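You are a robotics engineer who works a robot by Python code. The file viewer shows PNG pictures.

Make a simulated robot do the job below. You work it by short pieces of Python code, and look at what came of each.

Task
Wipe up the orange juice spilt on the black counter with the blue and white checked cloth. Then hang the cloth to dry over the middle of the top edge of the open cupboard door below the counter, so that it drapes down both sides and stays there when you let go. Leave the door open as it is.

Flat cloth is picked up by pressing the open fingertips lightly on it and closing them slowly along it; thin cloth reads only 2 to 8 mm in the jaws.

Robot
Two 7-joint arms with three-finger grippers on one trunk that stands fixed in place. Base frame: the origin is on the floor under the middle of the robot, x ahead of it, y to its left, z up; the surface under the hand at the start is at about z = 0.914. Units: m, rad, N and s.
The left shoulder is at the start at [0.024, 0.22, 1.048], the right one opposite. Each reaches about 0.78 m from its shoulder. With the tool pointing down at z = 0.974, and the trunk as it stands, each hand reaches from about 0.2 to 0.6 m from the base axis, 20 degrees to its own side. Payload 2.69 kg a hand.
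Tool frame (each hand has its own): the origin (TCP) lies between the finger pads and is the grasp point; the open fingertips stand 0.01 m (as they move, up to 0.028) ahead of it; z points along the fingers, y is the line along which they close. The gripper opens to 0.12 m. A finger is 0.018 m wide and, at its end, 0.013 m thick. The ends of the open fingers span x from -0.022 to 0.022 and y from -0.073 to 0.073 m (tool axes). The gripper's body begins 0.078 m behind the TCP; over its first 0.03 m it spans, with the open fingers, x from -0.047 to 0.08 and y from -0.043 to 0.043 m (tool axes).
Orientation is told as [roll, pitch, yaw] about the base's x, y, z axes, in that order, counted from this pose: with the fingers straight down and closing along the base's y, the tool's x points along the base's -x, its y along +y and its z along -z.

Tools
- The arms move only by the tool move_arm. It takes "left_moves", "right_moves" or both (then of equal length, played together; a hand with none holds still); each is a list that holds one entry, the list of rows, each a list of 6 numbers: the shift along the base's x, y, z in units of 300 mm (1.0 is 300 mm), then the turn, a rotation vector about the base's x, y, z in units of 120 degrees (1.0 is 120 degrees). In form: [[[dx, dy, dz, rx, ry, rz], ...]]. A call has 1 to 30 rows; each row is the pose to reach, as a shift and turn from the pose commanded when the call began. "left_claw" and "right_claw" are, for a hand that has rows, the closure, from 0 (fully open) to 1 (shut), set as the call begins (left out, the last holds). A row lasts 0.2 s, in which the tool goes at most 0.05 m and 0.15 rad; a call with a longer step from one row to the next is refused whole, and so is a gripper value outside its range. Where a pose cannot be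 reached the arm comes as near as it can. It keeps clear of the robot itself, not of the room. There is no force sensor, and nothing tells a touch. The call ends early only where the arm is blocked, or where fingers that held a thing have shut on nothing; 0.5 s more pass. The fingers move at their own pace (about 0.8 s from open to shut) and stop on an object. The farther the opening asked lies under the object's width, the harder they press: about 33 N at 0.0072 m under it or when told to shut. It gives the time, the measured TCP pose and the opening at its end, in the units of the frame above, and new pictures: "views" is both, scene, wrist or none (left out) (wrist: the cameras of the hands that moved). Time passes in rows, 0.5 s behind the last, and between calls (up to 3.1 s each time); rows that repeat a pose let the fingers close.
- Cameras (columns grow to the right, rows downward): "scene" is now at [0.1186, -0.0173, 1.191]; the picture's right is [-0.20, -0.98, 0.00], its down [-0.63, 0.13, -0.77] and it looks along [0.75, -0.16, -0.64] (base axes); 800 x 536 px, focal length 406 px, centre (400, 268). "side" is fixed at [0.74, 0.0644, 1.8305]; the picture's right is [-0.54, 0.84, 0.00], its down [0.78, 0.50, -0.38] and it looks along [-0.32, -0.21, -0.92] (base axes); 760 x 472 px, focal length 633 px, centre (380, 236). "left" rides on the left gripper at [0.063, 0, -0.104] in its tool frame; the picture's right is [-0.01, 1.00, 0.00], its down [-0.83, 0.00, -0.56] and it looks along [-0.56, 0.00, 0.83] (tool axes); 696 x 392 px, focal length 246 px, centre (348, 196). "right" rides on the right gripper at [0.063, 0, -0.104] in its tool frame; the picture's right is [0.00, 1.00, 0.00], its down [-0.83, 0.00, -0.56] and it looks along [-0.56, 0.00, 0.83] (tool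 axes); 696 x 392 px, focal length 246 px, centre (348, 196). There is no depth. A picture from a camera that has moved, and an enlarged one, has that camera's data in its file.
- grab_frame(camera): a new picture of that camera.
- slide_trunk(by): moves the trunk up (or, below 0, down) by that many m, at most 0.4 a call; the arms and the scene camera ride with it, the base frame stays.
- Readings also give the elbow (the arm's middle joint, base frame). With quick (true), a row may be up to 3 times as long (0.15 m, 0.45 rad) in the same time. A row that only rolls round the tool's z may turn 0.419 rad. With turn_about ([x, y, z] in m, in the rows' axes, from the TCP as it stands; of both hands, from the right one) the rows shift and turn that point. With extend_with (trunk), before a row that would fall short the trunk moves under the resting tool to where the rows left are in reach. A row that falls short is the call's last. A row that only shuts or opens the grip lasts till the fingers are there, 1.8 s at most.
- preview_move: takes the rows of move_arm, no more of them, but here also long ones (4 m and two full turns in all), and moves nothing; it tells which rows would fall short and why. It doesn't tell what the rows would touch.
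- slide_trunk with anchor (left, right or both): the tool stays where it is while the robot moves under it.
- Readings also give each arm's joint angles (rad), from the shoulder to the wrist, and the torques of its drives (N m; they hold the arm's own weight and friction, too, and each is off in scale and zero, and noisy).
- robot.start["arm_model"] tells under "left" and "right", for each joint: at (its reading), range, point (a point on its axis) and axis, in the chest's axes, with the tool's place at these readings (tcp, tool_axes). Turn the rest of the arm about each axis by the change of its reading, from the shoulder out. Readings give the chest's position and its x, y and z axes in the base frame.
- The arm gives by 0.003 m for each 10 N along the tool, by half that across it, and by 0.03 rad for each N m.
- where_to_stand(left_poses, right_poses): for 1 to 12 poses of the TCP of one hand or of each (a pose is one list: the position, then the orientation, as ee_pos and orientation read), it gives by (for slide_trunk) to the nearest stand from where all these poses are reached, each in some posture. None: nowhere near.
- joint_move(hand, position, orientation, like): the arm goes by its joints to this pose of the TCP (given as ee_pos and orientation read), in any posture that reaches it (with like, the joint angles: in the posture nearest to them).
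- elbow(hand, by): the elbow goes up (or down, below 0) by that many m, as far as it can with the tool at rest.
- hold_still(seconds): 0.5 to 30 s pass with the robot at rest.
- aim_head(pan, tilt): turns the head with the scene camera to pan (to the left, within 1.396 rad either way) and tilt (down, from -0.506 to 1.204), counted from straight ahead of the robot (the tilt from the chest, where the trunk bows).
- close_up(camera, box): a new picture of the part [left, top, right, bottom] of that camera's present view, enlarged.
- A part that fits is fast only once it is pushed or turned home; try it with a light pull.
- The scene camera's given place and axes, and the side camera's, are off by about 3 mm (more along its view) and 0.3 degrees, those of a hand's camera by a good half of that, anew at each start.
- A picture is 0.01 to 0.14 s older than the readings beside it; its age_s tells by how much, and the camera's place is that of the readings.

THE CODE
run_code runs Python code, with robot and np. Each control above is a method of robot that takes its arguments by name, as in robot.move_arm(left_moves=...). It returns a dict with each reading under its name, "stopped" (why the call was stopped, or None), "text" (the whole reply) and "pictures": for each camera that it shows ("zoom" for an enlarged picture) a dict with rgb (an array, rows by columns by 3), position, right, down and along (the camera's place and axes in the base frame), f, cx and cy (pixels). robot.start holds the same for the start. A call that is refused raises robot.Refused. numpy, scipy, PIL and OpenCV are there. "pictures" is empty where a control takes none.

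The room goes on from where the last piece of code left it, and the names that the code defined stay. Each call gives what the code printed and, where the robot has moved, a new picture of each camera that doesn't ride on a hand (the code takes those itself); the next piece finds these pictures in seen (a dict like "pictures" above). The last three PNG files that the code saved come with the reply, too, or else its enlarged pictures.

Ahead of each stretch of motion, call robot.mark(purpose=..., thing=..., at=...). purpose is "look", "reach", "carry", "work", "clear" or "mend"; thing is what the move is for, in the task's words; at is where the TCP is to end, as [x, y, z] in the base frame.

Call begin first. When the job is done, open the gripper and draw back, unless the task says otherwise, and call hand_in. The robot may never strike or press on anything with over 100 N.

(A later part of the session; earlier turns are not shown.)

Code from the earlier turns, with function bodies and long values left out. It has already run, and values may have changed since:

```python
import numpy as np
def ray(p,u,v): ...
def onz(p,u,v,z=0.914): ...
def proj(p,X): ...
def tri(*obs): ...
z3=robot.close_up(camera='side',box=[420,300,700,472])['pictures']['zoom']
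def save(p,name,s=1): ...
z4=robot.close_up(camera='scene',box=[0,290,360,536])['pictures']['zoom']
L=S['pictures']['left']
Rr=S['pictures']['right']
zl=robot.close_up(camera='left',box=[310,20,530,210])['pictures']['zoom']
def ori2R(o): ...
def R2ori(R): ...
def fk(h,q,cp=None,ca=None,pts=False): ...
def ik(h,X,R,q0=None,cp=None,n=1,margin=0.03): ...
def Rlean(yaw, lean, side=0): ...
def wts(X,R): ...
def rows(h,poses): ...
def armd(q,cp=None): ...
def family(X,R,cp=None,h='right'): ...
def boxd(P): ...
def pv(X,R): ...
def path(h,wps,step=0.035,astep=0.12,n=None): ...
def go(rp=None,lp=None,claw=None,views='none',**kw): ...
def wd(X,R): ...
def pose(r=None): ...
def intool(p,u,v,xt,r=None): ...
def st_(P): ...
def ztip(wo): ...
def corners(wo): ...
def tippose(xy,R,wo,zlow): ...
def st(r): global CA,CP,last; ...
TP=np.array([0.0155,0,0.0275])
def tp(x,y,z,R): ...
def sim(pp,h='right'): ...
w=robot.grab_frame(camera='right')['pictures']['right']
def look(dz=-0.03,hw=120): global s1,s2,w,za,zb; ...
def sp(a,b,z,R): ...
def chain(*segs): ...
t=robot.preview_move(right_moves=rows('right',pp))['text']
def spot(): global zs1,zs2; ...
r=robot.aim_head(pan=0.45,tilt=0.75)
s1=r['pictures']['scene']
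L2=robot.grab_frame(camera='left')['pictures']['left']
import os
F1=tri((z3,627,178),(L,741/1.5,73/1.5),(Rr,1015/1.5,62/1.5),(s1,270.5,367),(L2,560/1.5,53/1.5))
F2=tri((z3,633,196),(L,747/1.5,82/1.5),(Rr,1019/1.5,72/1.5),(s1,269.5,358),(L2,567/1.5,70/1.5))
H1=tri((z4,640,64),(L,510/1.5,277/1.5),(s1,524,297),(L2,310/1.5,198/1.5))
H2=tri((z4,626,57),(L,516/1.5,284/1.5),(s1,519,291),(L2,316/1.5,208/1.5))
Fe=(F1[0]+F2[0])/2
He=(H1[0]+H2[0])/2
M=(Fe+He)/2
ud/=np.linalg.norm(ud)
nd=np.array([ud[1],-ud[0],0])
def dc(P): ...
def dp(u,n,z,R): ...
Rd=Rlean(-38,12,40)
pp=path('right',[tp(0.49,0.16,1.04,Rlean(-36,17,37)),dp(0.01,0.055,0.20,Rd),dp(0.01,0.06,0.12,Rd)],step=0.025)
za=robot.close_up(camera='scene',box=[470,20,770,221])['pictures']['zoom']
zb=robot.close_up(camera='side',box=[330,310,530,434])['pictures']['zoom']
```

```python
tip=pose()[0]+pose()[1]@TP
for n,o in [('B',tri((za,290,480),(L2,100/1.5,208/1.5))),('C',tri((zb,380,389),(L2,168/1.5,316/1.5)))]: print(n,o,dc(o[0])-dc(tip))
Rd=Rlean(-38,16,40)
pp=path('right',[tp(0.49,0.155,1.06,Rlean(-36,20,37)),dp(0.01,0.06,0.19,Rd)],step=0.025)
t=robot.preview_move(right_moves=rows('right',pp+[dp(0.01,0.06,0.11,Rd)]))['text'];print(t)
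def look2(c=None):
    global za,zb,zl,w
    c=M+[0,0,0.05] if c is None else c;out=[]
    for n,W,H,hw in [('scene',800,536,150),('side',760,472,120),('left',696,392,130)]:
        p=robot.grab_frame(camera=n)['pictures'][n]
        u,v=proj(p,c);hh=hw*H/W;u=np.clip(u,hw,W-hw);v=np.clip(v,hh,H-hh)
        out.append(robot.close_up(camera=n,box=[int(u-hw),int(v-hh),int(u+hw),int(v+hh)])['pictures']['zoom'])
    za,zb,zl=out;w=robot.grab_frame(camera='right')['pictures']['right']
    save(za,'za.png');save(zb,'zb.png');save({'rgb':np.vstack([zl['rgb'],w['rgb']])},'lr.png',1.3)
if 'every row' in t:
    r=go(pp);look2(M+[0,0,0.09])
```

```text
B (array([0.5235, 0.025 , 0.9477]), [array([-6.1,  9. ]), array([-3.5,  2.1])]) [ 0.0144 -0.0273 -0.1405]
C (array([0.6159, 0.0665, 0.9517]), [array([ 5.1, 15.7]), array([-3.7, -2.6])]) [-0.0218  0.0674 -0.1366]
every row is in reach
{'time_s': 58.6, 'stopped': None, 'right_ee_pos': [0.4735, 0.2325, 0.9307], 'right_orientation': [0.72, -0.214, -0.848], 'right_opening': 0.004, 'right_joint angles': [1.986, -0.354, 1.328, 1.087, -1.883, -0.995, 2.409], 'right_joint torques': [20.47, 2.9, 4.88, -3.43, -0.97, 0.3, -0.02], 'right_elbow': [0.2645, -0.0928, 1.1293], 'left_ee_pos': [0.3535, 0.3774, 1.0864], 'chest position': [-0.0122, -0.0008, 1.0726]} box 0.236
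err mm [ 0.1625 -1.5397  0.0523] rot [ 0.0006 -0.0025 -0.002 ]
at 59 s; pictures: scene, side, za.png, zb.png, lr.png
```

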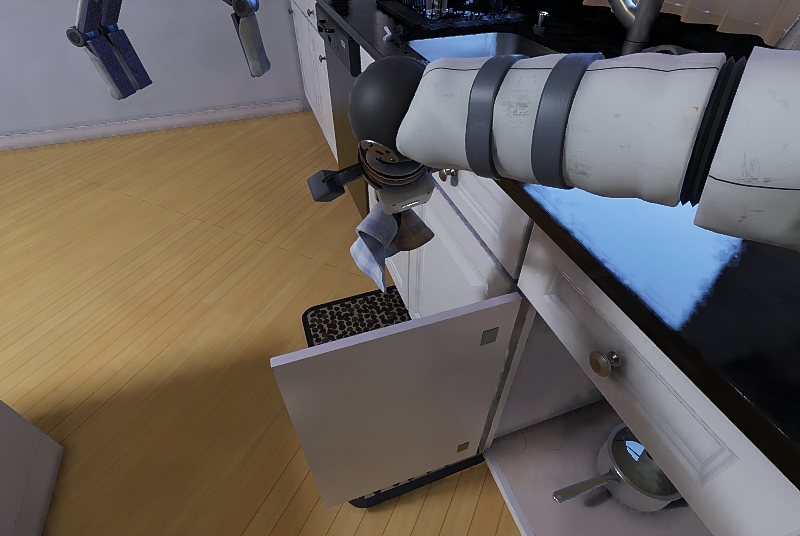

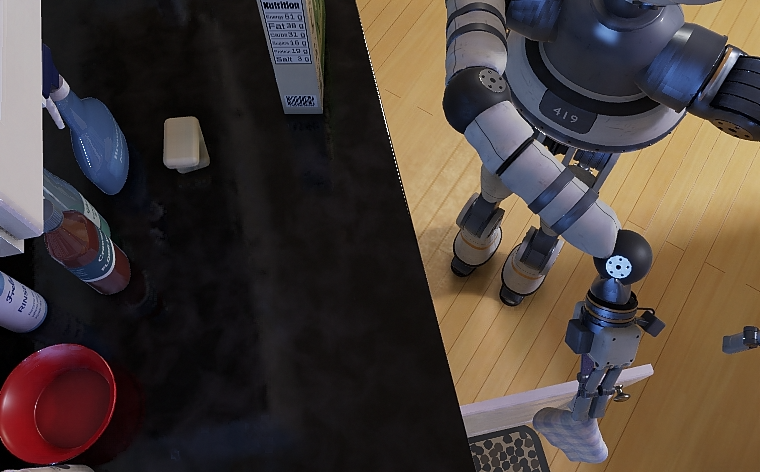

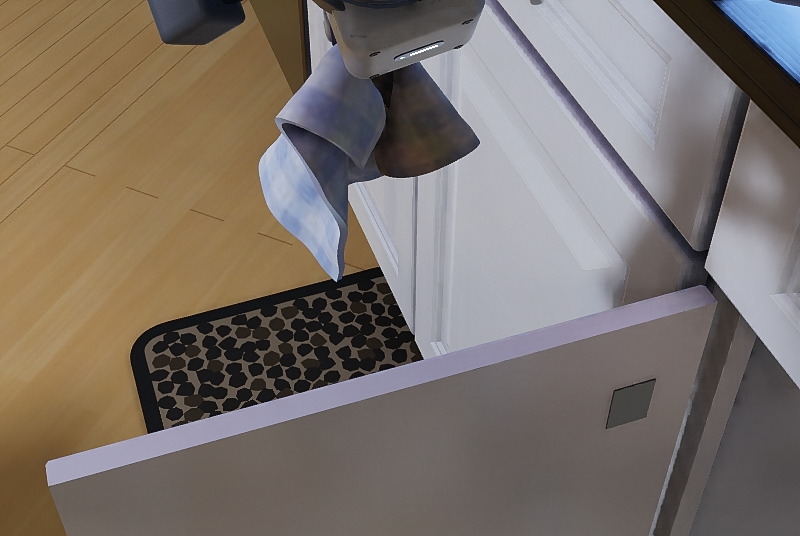

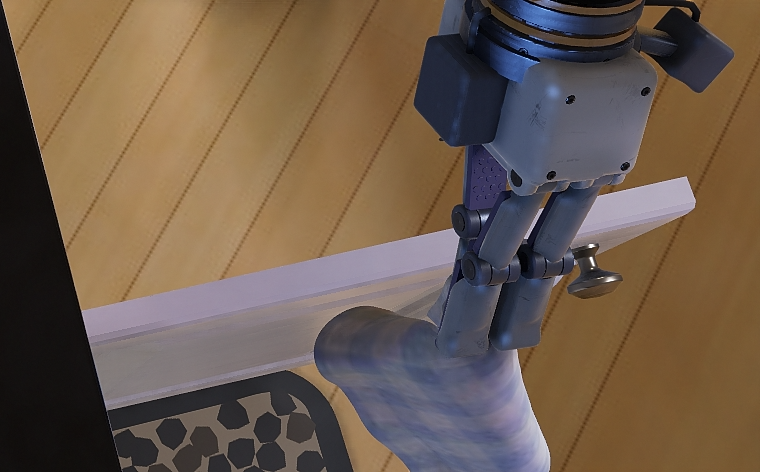

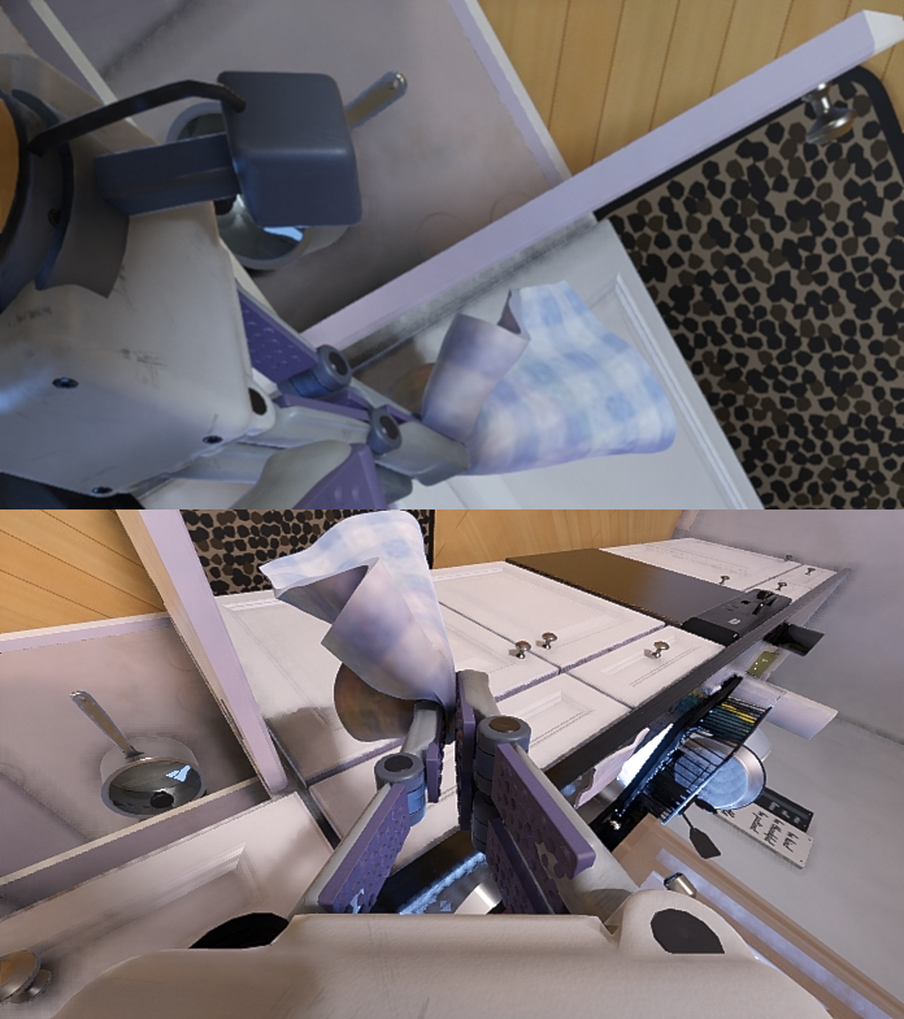

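```python
tip=pose()[0]+pose()[1]@TP
wy=lambda v:v/1.3-392
for n,o in [('B',tri((za,338,281),(w,261/1.3,wy(567)))),('A',tri((za,360,169),(w,321/1.3,wy(642)))),('Dl',tri((za,430,172),(w,335/1.3,wy(690))))]: print(n,o[1],dc(o[0])-dc(tip))
pp=path('right',[dp(0.025,0.06,0.115,Rlean(-42,14,40)),dp(0.02,0.035,0.098,Rlean(-46,13,38)),dp(0.0,-0.015,0.088,Rlean(-50,12,32))],step=0.014,astep=0.06)
sim(pp[::2]+[pp[-1]]);t=robot.preview_move(right_moves=rows('right',pp))['text'];print(t)
if 'every row' in t:
    robot.mark(purpose='carry',thing='blue and white checked cloth',at=[0.40,0.16,0.76])
    r=go(pp);look2()
```

```text
B [array([ 2.5, -1.2]), array([-1. , -2.5])] [ 0.0165 -0.0298 -0.1288]
A [array([-1.3,  1.1]), array([0.8, 1.6])] [ 0.0053 -0.0335 -0.0498]
Dl [array([-2.3,  2.8]), array([1.6, 2.2])] [-0.0366 -0.0218 -0.074 ]
[ 1.93 -0.38  1.34  1.04 -1.93 -1.    2.41] 0.0 [ 0.2639 -0.087   1.1131] 0.24
[ 1.81 -0.4   1.38  1.02 -2.07 -1.03  2.43] 0.0 [ 0.2648 -0.0824  1.0834] 0.243
[ 1.69 -0.4   1.45  1.02 -2.21 -1.08  2.44] 0.0 [ 0.2647 -0.0821  1.0555] 0.243
[ 1.67 -0.38  1.42  1.07 -2.24 -1.11  2.52] 0.0 [ 0.2661 -0.0859  1.0482] 0.24
[ 1.67 -0.32  1.42  1.19 -2.23 -1.18  2.59] 0.0 [ 0.2739 -0.1018  1.048 ] 0.229
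[ 1.68 -0.26  1.42  1.29 -2.19 -1.25  2.63] 0.0 [ 0.2808 -0.1183  1.0507] 0.216
[ 1.69 -0.23  1.42  1.35 -2.17 -1.28  2.64] 0.0 [ 0.2844 -0.1279  1.0526] 0.208
every row is in reach
{'time_s': 64.8, 'stopped': None, 'right_ee_pos': [0.4268, 0.1771, 0.8292], 'right_orientation': [0.57, -0.175, -0.988], 'right_opening': 0.004, 'right_joint angles': [1.815, -0.251, 1.288, 1.353, -2.042, -1.166, 2.719], 'right_joint torques': [20.7, 0.29, 5.48, -1.79, -0.93, -0.17, -0.02], 'right_elbow': [0.2811, -0.1195, 1.0812], 'left_ee_pos': [0.3537, 0.3776, 1.0859], 'chest position': [-0.0116, -0.0006, 1.0722]} box 0.213
err mm [-0.8749  0.6541 -1.4694] rot [ 0.0027 -0.     -0.0029]
at 65 s; pictures: scene, side, za.png, zb.png, lr.png
```

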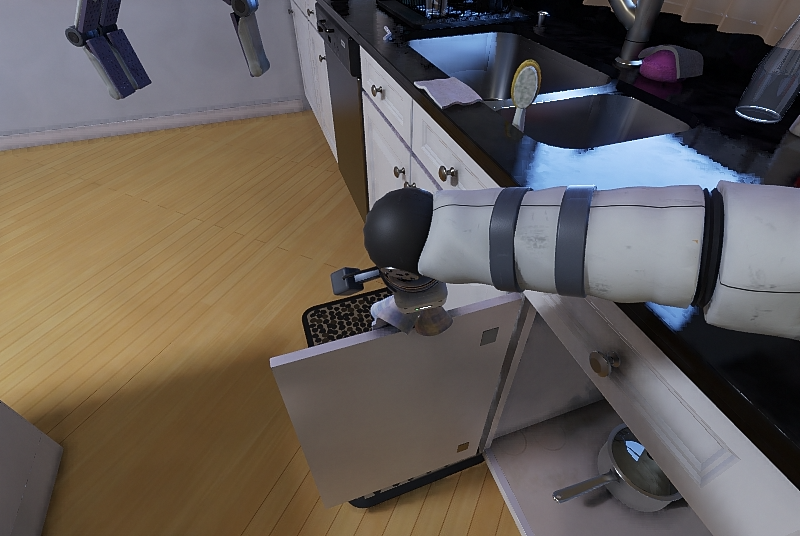

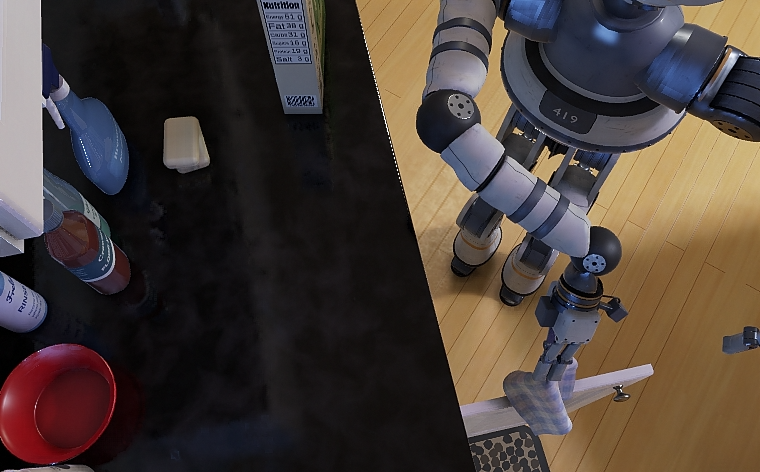

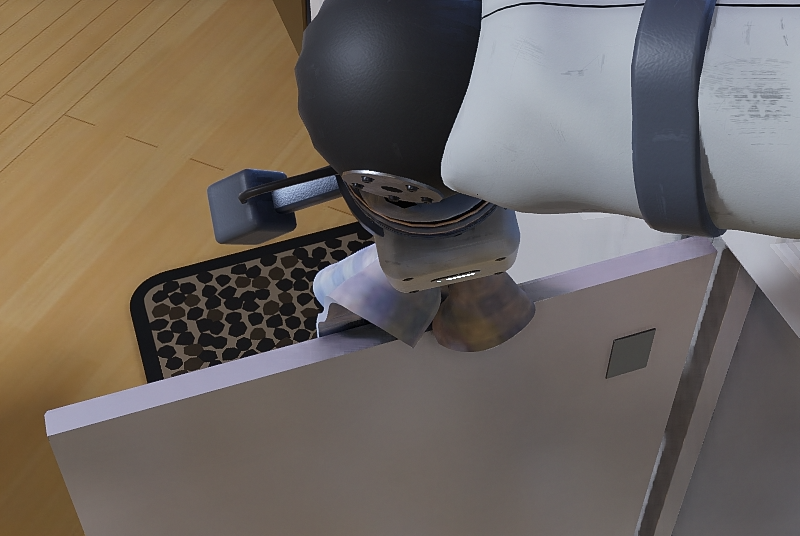

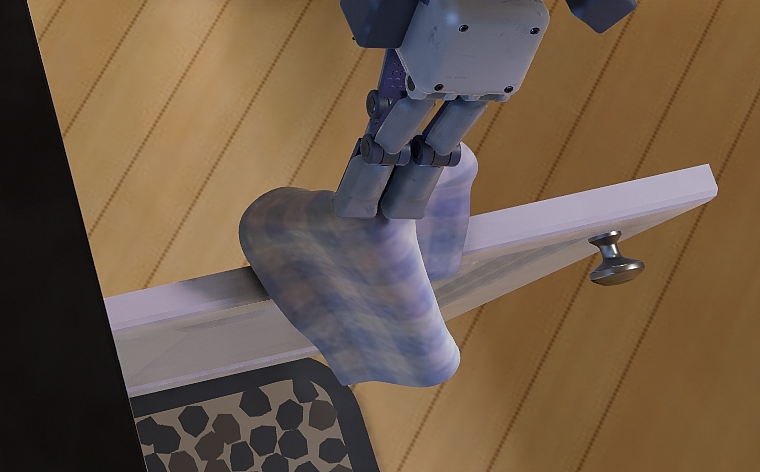

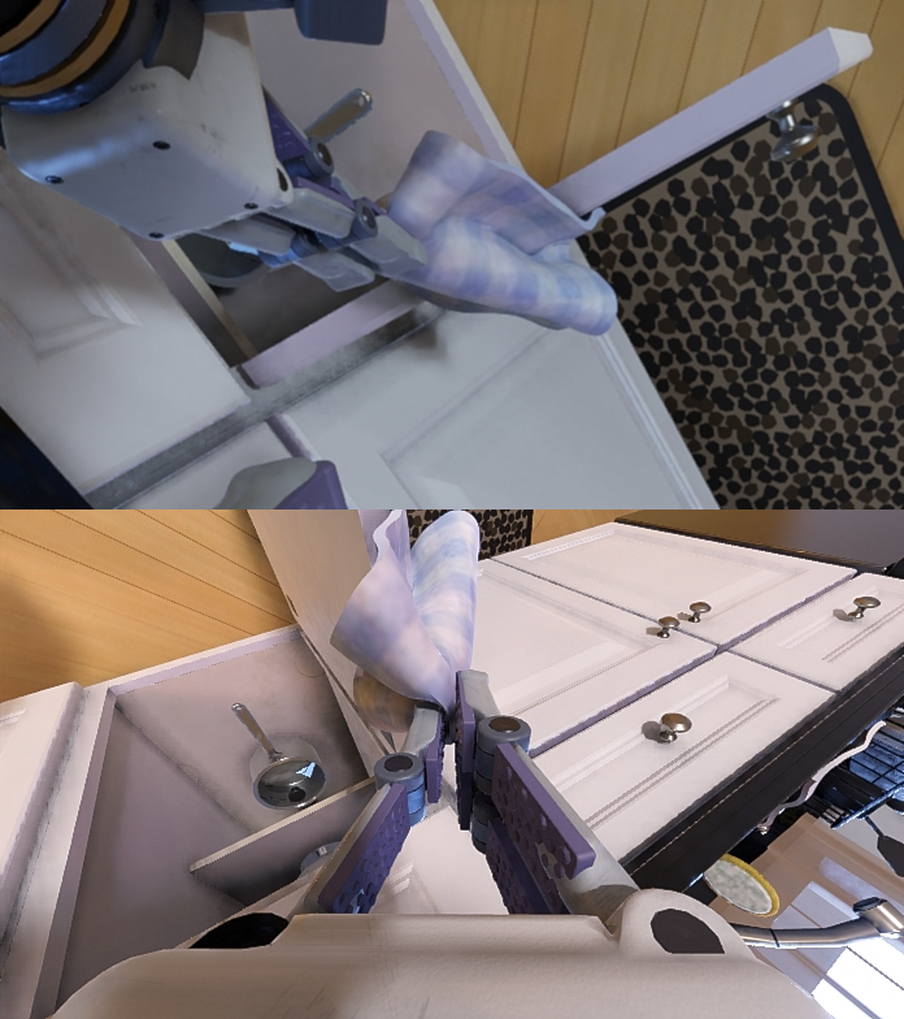

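```python
pp=path('right',[dp(0.003,-0.018,0.055,Rlean(-48,14,32)),dp(0.006,-0.036,0.026,Rlean(-46,16,38))],step=0.009,astep=0.05)
sim(pp[::2]+[pp[-1]]);t=robot.preview_move(right_moves=rows('right',pp))['text'];print(t)
if 'every row' in t:
    r=go(pp);look2(M+[0,0,0.01])
```

```text
[ 1.8  -0.26  1.27  1.34 -2.06 -1.16  2.72] 0.0 [ 0.2824 -0.1194  1.0778] 0.215
[ 1.77 -0.28  1.24  1.33 -2.1  -1.15  2.74] 0.0 [ 0.2812 -0.1158  1.0684] 0.217
[ 1.74 -0.27  1.2   1.37 -2.18 -1.13  2.81] 0.0 [ 0.2814 -0.1166  1.0599] 0.217
[ 1.72 -0.25  1.15  1.45 -2.3  -1.14  2.93] 0.0 [ 0.2834 -0.1232  1.0516] 0.212
[ 1.7  -0.24  1.13  1.5  -2.36 -1.15  2.99] 0.0 [ 0.2844 -0.1268  1.0475] 0.209
every row is in reach
{'time_s': 67.8, 'stopped': None, 'right_ee_pos': [0.4046, 0.1634, 0.7653], 'right_orientation': [0.679, -0.221, -0.982], 'right_opening': 0.004, 'right_joint angles': [1.595, -0.195, 1.23, 1.503, -2.443, -1.23, 2.899], 'right_joint torques': [19.37, -1.75, 5.59, -0.53, -1.19, -0.26, -0.1], 'right_elbow': [0.2852, -0.1362, 1.0199], 'left_ee_pos': [0.3537, 0.3776, 1.0859], 'chest position': [-0.0118, -0.0007, 1.0724]} box 0.201
err mm [-1.6385 -1.5129 -2.0222] rot [-0.0036  0.0017 -0.0052]
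at 68 s; pictures: scene, side, za.png, zb.png, lr.png
```

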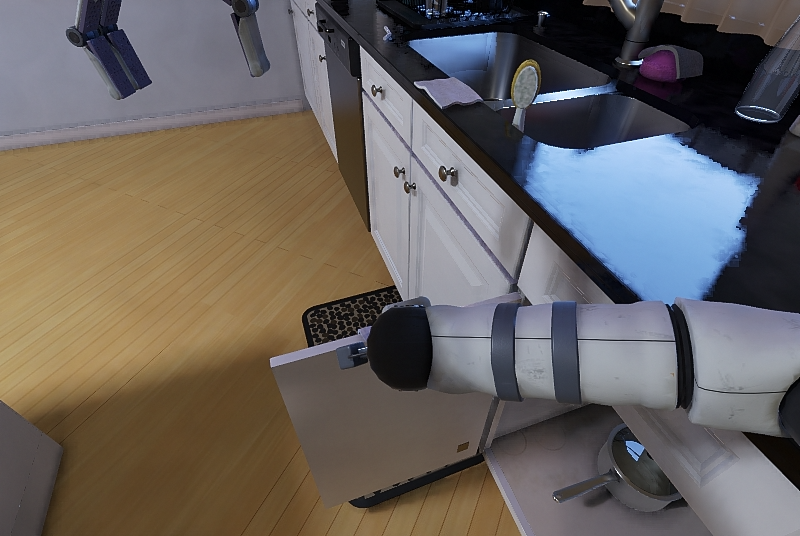

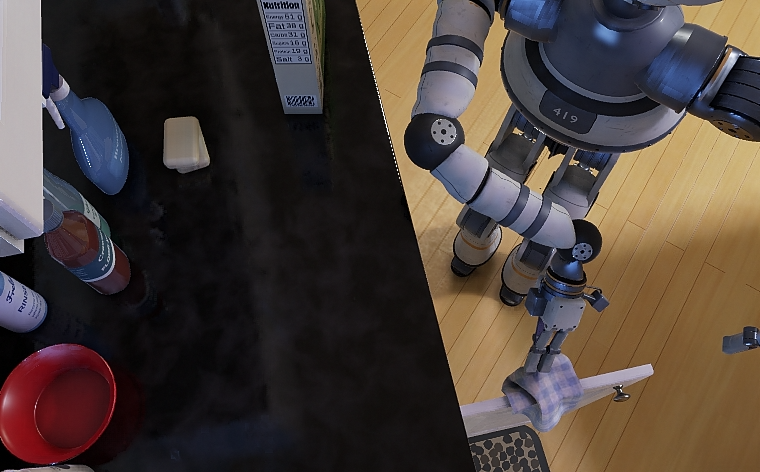

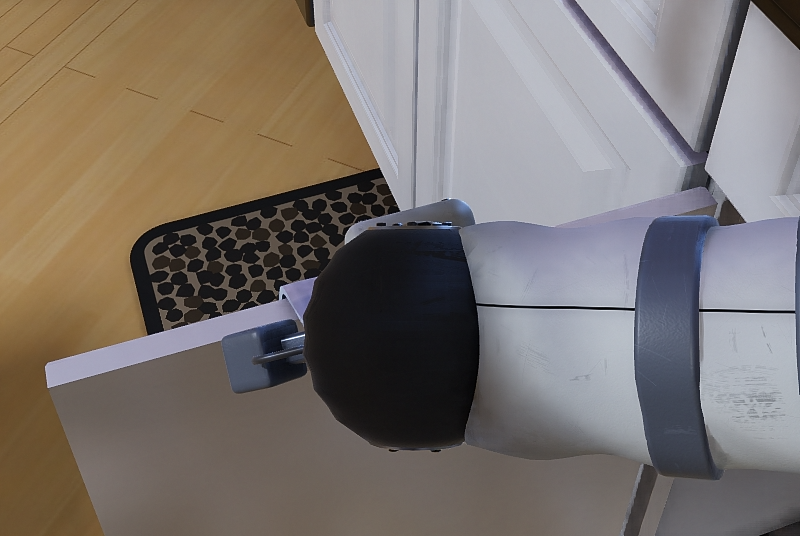

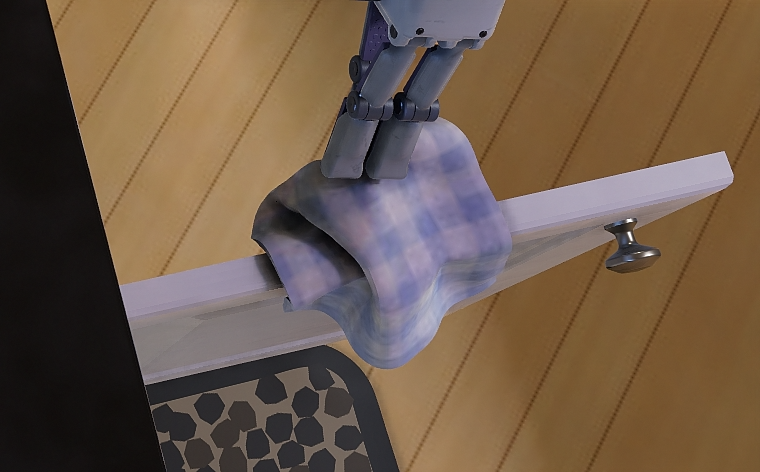

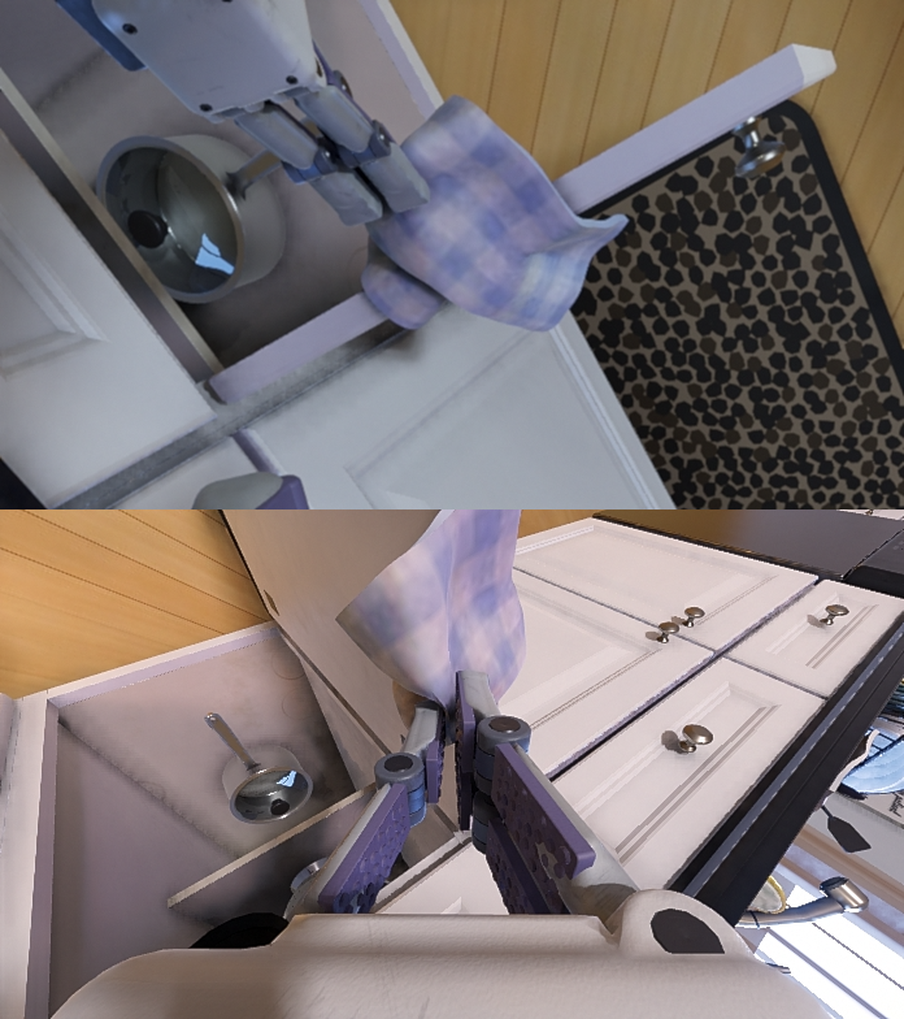

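```python
def along(p,u,v,zs):
    return np.array([dc(onz(p,u,v,M[2]+z)) for z in zs])
print('tip',dc(pose()[0]+pose()[1]@TP))
print('B',along(zl,627/1.3,217/1.3,[-0.04,-0.06,-0.08,-0.1]))
print('AB crossing',along(zl,556/1.3,195/1.3,[0.005]),along(zb,503,215,[0.005]))
print('CD crossing',along(zl,375/1.3,305/1.3,[0.005]),along(zb,274,270,[0.005]))
print('C',along(zb,284,309,[-0.02,-0.04,-0.06,-0.08]))
print('A',along(w,336/1.3,wy(620),[0,-0.02,-0.04,-0.06]))
print('lobe',tri((zb,388,368),(zl,545/1.3,330/1.3)))
zb2=robot.close_up(camera='side',box=[475,350,615,437])['pictures']['zoom']
u,v=proj(L2,M);zl2=robot.close_up(camera='left',box=[int(u-80),int(v-50),int(u+80),int(v+40)])['pictures']['zoom']
zw2=robot.close_up(camera='right',box=[160,0,520,203])['pictures']['zoom']
```

```text
tip [ 0.006  -0.0383  0.0239]
B [[ 0.0829  0.0253 -0.04  ]
 [ 0.0773  0.0258 -0.06  ]
 [ 0.0716  0.0263 -0.08  ]
 [ 0.066   0.0269 -0.1   ]]
AB crossing [[ 0.0667 -0.0011  0.005 ]] [[0.0703 0.0027 0.005 ]]
CD crossing [[-0.0609  0.0019  0.005 ]] [[-0.0604  0.0045  0.005 ]]
C [[-0.0554  0.0233 -0.02  ]
 [-0.051   0.0218 -0.04  ]
 [-0.0465  0.0203 -0.06  ]
 [-0.0421  0.0188 -0.08  ]]
A [[ 0.0345 -0.0704  0.    ]
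 [ 0.0249 -0.0643 -0.02  ]
 [ 0.0153 -0.0581 -0.04  ]
 [ 0.0057 -0.052  -0.06  ]]
lobe (array([0.489 , 0.248 , 0.6642]), [array([-1.3, -2.6]), array([1.2, 1.6])])
at 68 s; pictures: 352_zoom.png, 353_zoom.png, 354_zoom.png
```

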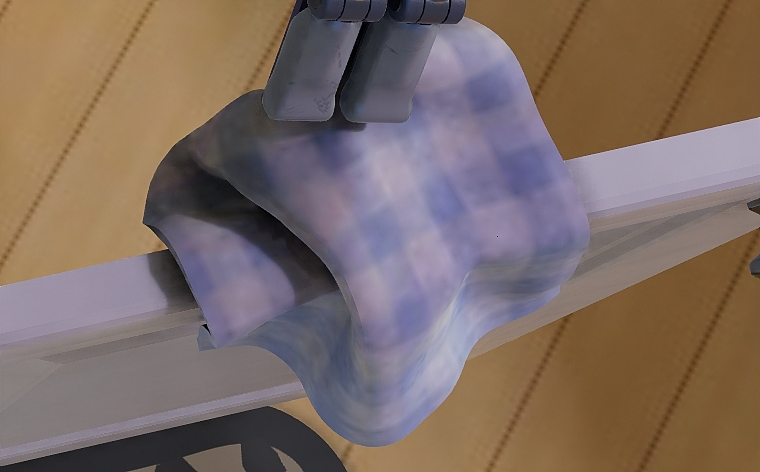

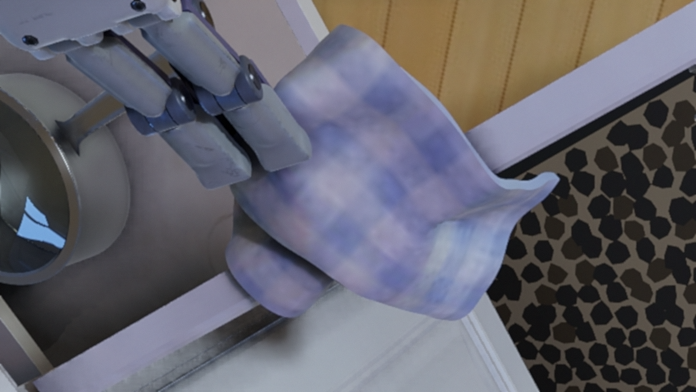

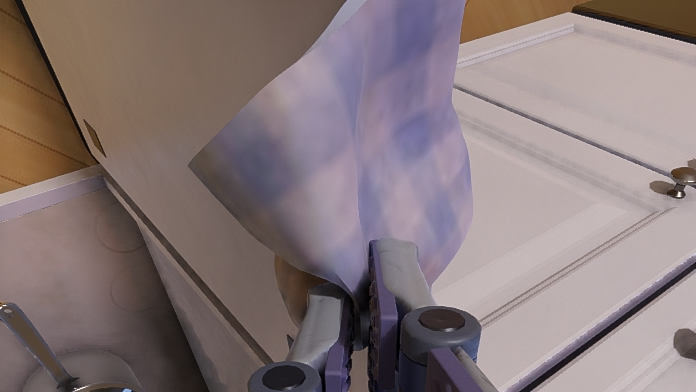

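```python
pp=path('right',[dp(0.006,-0.039,0.014,Rlean(-46,16,38))],n=4)
t=robot.preview_move(right_moves=rows('right',pp))['text'];print(t)
if 'every row' in t:
    robot.mark(purpose='clear',thing='blue and white checked cloth',at=[float(a) for a in pp[-1][0]])
    r=go(pp,claw=0.66);look2(M+[0,0,0.0])
```

```text
every row is in reach
{'time_s': 69.7, 'stopped': None, 'right_ee_pos': [0.4042, 0.1623, 0.7539], 'right_orientation': [0.679, -0.221, -0.98], 'right_opening': 0.0412, 'right_joint angles': [1.578, -0.197, 1.208, 1.494, -2.464, -1.218, 2.915], 'right_joint torques': [18.76, -1.83, 5.53, 0.22, -1.31, -0.27, -0.02], 'right_elbow': [0.2821, -0.1378, 1.0139], 'left_ee_pos': [0.3537, 0.3775, 1.086], 'chest position': [-0.0118, -0.0007, 1.0724]} box 0.201
err mm [ 0.0803 -0.489  -1.4222] rot [-0.0036  0.0017 -0.0032]
at 70 s; pictures: scene, side, za.png, zb.png, lr.png
```

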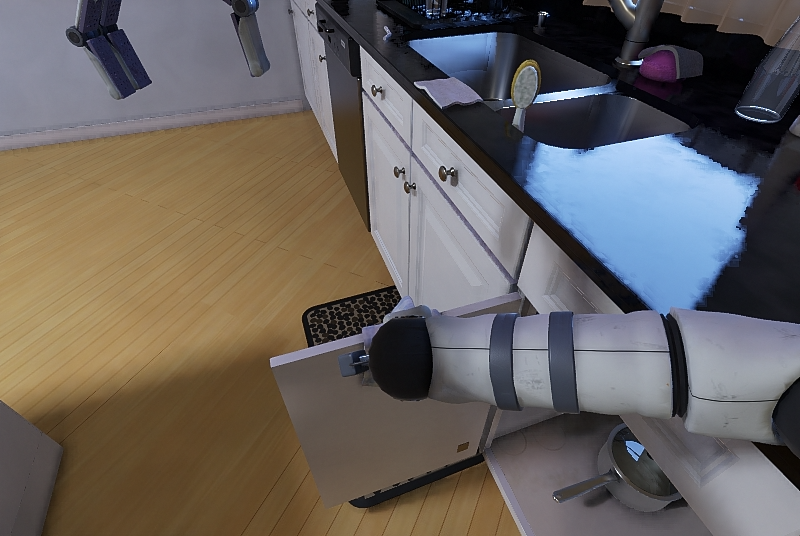

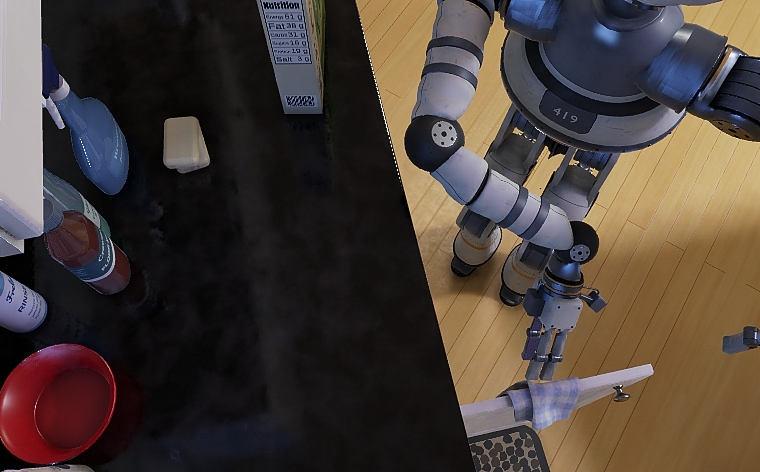

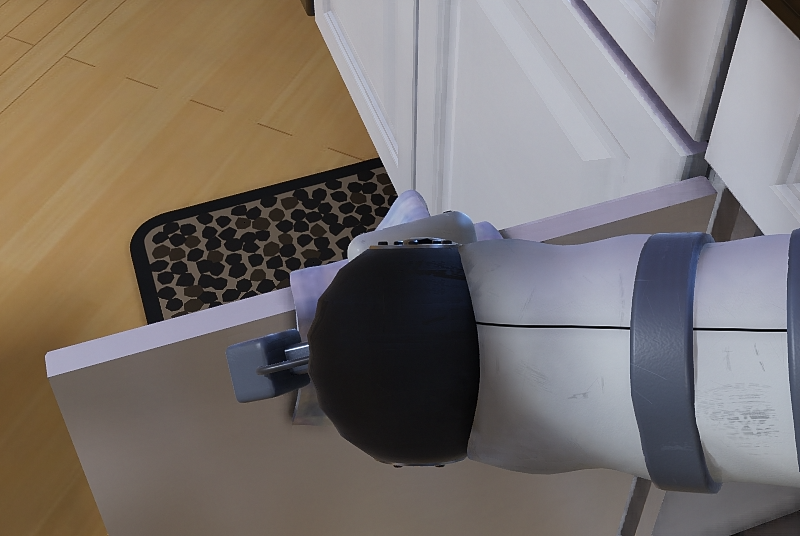

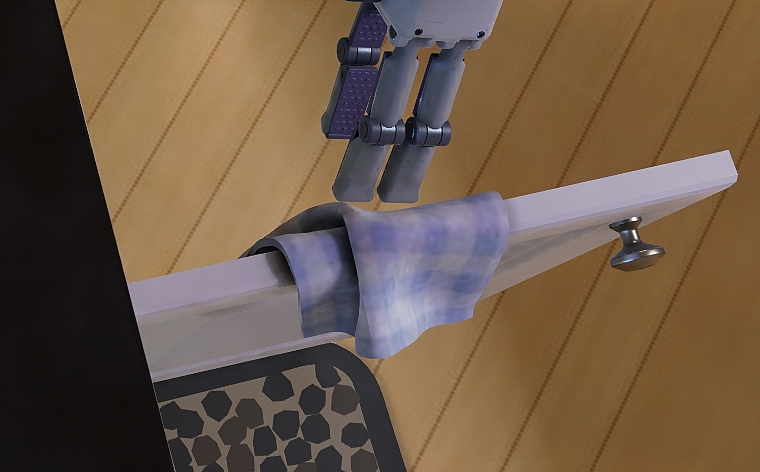

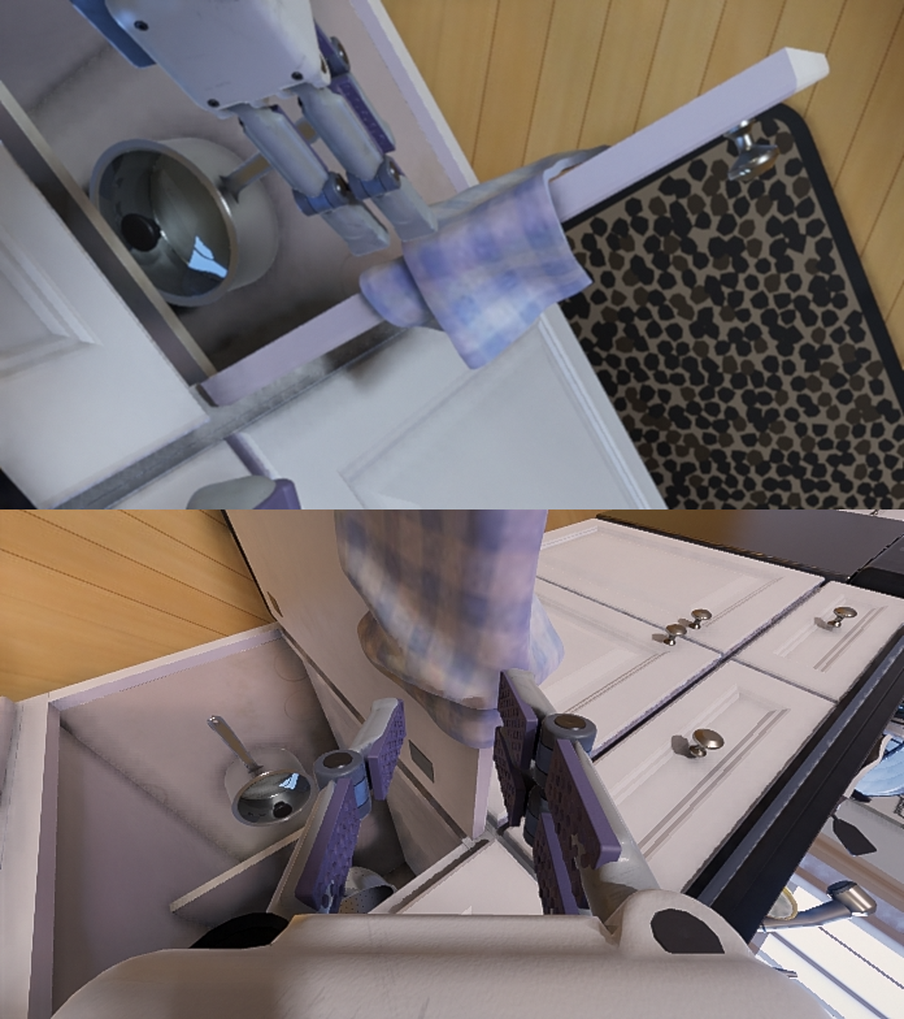

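```python
pp=path('right',[dp(0.012,-0.075,0.07,Rlean(-44,15,36)),tp(0.43,0.075,0.99,Rlean(-34,14,28))],step=0.028)
sim(pp);t=robot.preview_move(right_moves=rows('right',pp))['text'];print(t)
if 'every row' in t:
    robot.mark(purpose='clear',thing='blue and white checked cloth',at=[float(a) for a in pp[-1][0]])
    r=go(pp,claw=0);look2(M+[0,0,-0.01])
```

```text
[ 1.63 -0.16  1.24  1.61 -2.42 -1.27  2.92] 0.0 [ 0.2888 -0.1486  1.0304] 0.192
[ 1.68 -0.12  1.28  1.71 -2.37 -1.31  2.91] 0.0 [ 0.2931 -0.1597  1.0457] 0.182
[ 1.72 -0.07  1.34  1.78 -2.32 -1.34  2.86] 0.0 [ 0.2963 -0.1729  1.0574] 0.171
[ 1.75 -0.02  1.4   1.82 -2.26 -1.36  2.8 ] 0.0 [ 0.2984 -0.1858  1.0692] 0.159
[ 1.79  0.02  1.46  1.86 -2.19 -1.38  2.73] 0.0 [ 0.2994 -0.1983  1.0807] 0.148
[ 1.82  0.06  1.51  1.88 -2.12 -1.41  2.66] 0.0 [ 0.2994 -0.2105  1.0919] 0.137
[ 1.85  0.1   1.57  1.88 -2.05 -1.42  2.58] 0.0 [ 0.2986 -0.2221  1.1026] 0.126
[ 1.89  0.14  1.62  1.87 -1.97 -1.43  2.49] 0.0 [ 0.2966 -0.233   1.115 ] 0.116
[ 1.92  0.17  1.67  1.83 -1.9  -1.45  2.39] 0.0 [ 0.294  -0.2428  1.1263] 0.106
[ 1.96  0.2   1.71  1.77 -1.82 -1.46  2.28] 0.0 [ 0.2911 -0.2506  1.1365] 0.098
[ 1.99  0.21  1.75  1.68 -1.76 -1.48  2.15] 0.0 [ 0.2882 -0.2553  1.1458] 0.093
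every row is in reach
{'time_s': 73.2, 'stopped': None, 'right_ee_pos': [0.4296, 0.0561, 1.015], 'right_orientation': [0.501, -0.212, -0.71], 'right_opening': 0.1201, 'right_joint angles': [2.047, 0.232, 1.672, 1.689, -1.7, -1.405, 2.157], 'right_joint torques': [21.0, 0.53, 5.86, -2.39, -0.93, 0.17, -0.06], 'right_elbow': [0.2799, -0.2586, 1.161], 'left_ee_pos': [0.3547, 0.3773, 1.0857], 'chest position': [-0.0116, -0.0006, 1.0723]} box 0.088
err mm [ 0.6365 -2.3654 -1.8707] rot [ 0.0019  0.0027 -0.0001]
at 73 s; pictures: scene, side, za.png, zb.png, lr.png
```

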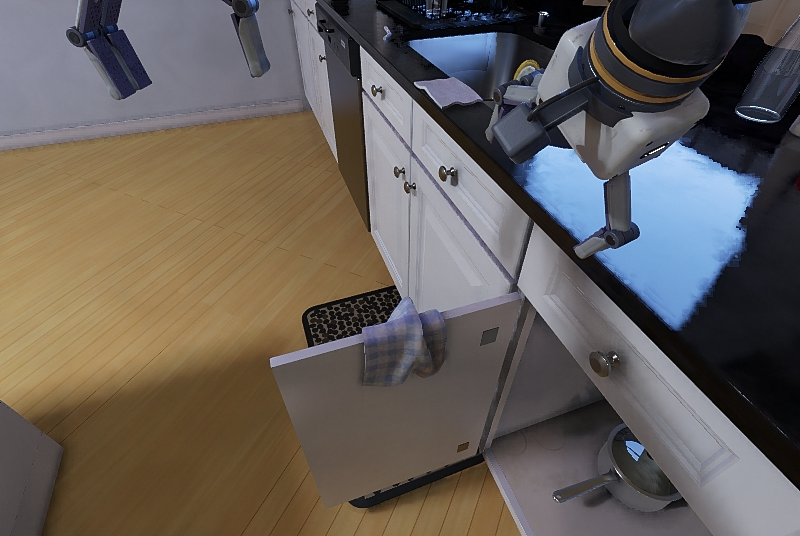

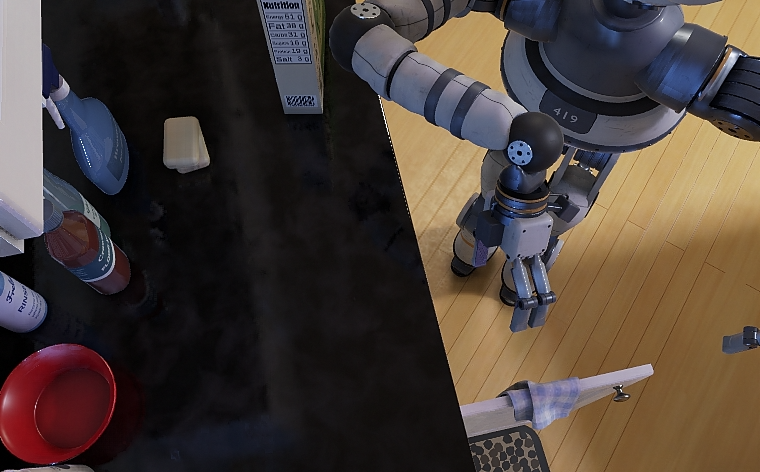

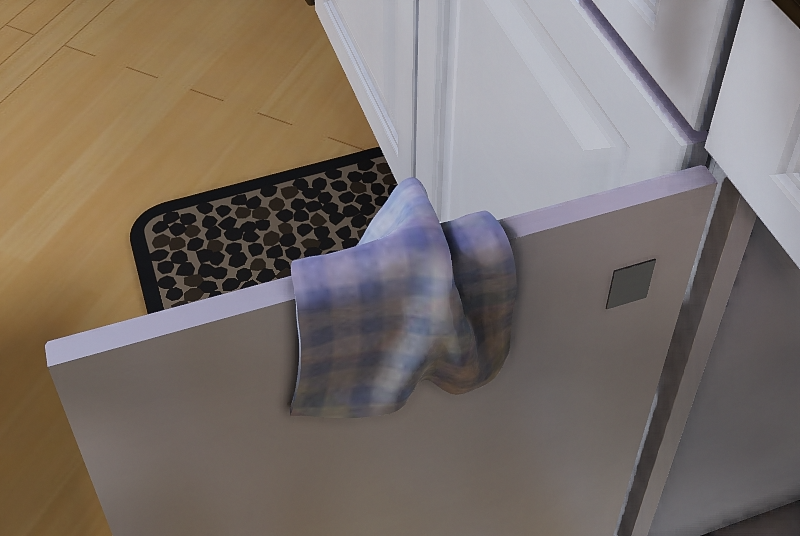

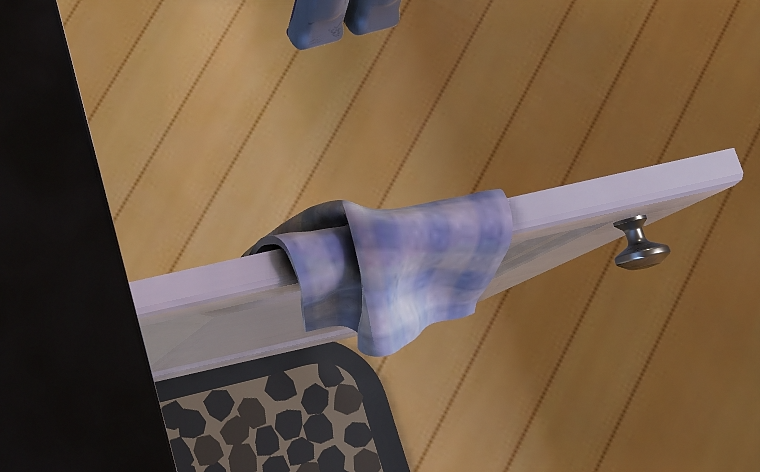

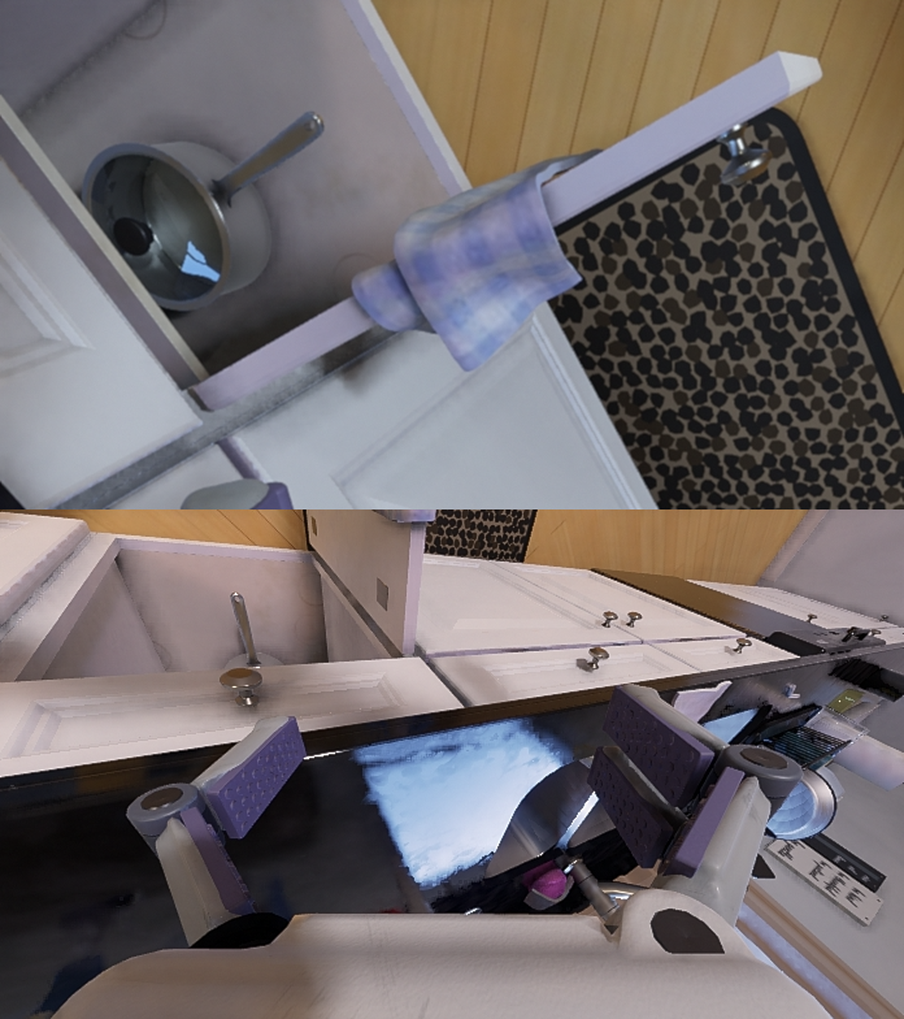

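```python
for n,o in [('A near',tri((za,291,415),(zl,600/1.3,151/1.3))),('B far',tri((zb,474,313),(zl,581/1.3,280/1.3)))]: print(n,dc(o[0]),o[1])
print('ends on edge',dc(onz(zb,510,210,M[2])),dc(onz(zb,285,262,M[2])))
print('C',along(zb,305,331,[-0.04,-0.06,-0.08]))
bx=[475,350,615,437]
e0=robot.close_up(camera='side',box=bx)['pictures']['zoom']
r=robot.hold_still(seconds=3)
e1=robot.close_up(camera='side',box=bx)['pictures']['zoom']
save({'rgb':np.vstack([e0['rgb'],e1['rgb']])},'e.png')
c=robot.close_up(camera='side',box=[150,160,570,421])['pictures']['zoom'];save({'rgb':np.clip(np.asarray(c['rgb']).astype(float)*2.2,0,255)},'c.png')
```

```text
A near [ 0.0763 -0.0127 -0.1081] [array([-0.8,  0.6]), array([-0.5,  0.5])]
B far [ 0.0484  0.0453 -0.0476] [array([-1. , -1.9]), array([1. , 1.3])]
ends on edge [0.071 0.001 0.   ] [-0.0577  0.0017  0.    ]
C [[-0.0487  0.0362 -0.04  ]
 [-0.0442  0.0349 -0.06  ]
 [-0.0397  0.0337 -0.08  ]]
at 76 s; pictures: scene, side, e.png, c.png
```

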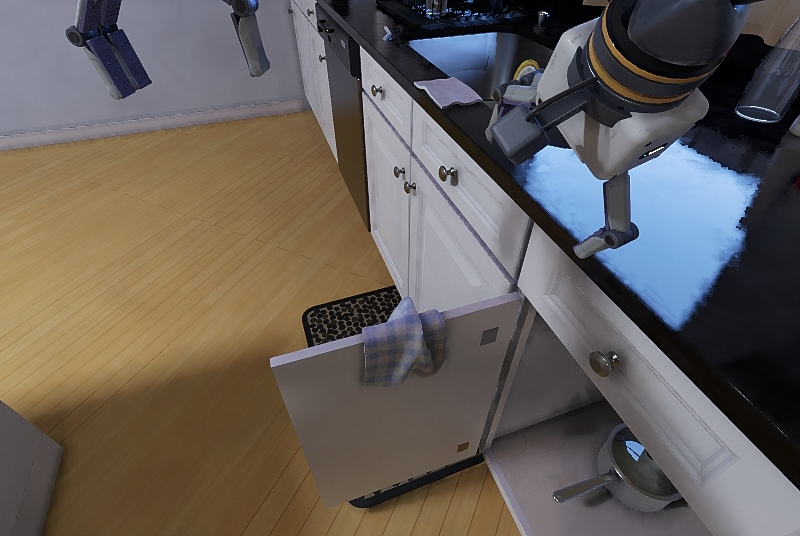

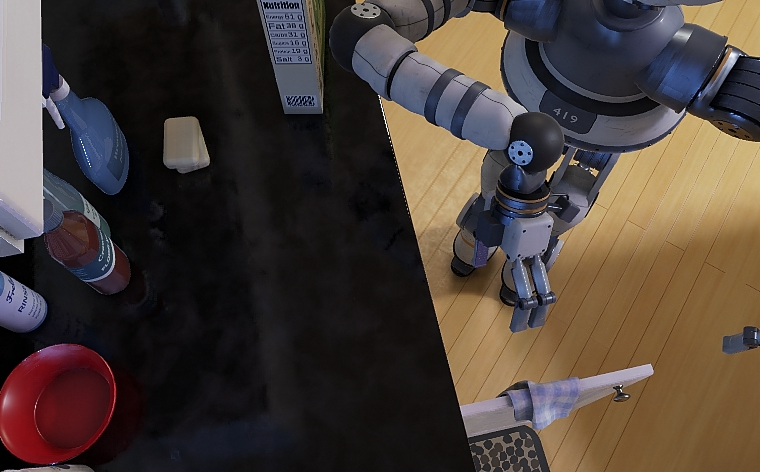

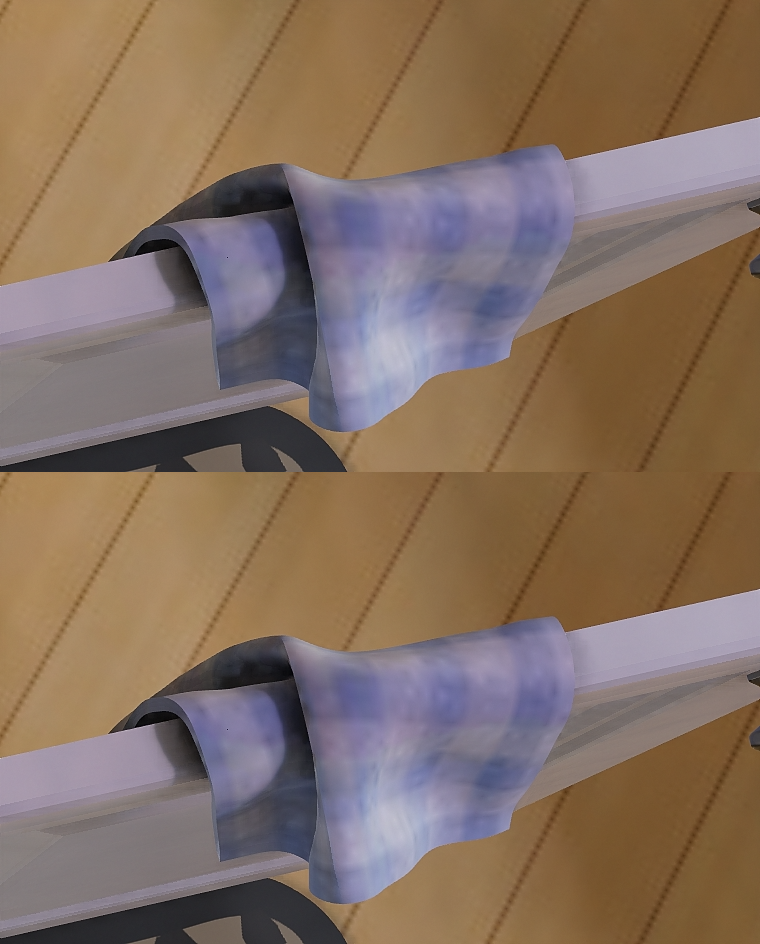

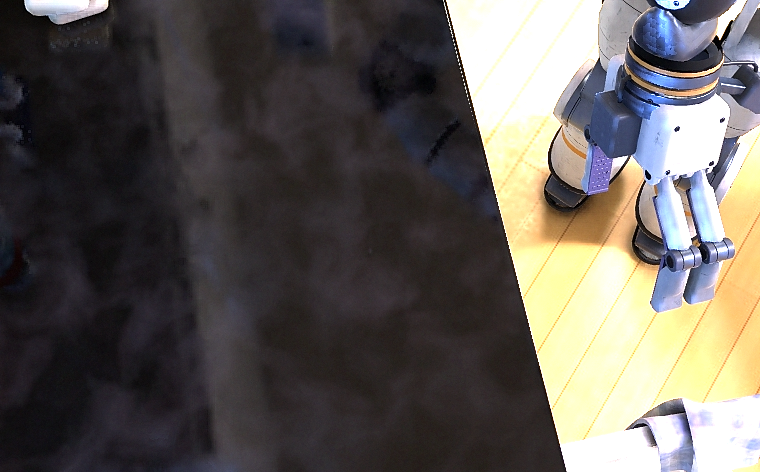

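```python
o=tri((e1,345,432),(zl,469/1.3,371/1.3),(za,412,178));print('lobe',dc(o[0]),o[1])
L3=robot.grab_frame(camera='left')['pictures']['left'];u,v=proj(L3,M+0.01*nd+[0,0,-0.02])
zl2=robot.close_up(camera='left',box=[int(u-64),int(v-36),int(u+64),int(v+36)])['pictures']['zoom']
s=robot.grab_frame(camera='scene')['pictures']['scene'];u,v=proj(s,M+[0,0,-0.03])
za2=robot.close_up(camera='scene',box=[int(u-81),int(v-54),int(u+81),int(v+54)])['pictures']['zoom']
import cv2
im=np.ascontiguousarray(e1['rgb']).copy()
for z in [0,-0.02,-0.04,-0.06,-0.08]:
    a=proj(e1,M-0.08*ud+0.03*nd+[0,0,z]);b=proj(e1,M+0.09*ud+0.03*nd+[0,0,z]);cv2.line(im,tuple(int(x) for x in a),tuple(int(x) for x in b),(255,0,0),1)
save({'rgb':im},'e.png');save(zl2,'l.png',1.4);save(za2,'s.png')
```

```text
lobe [-0.0249  0.0581 -0.0006] [array([-7.6, -4.1]), array([-0.8,  2. ]), array([-5. ,  0.6])]
at 76 s; pictures: e.png, l.png, s.png
```

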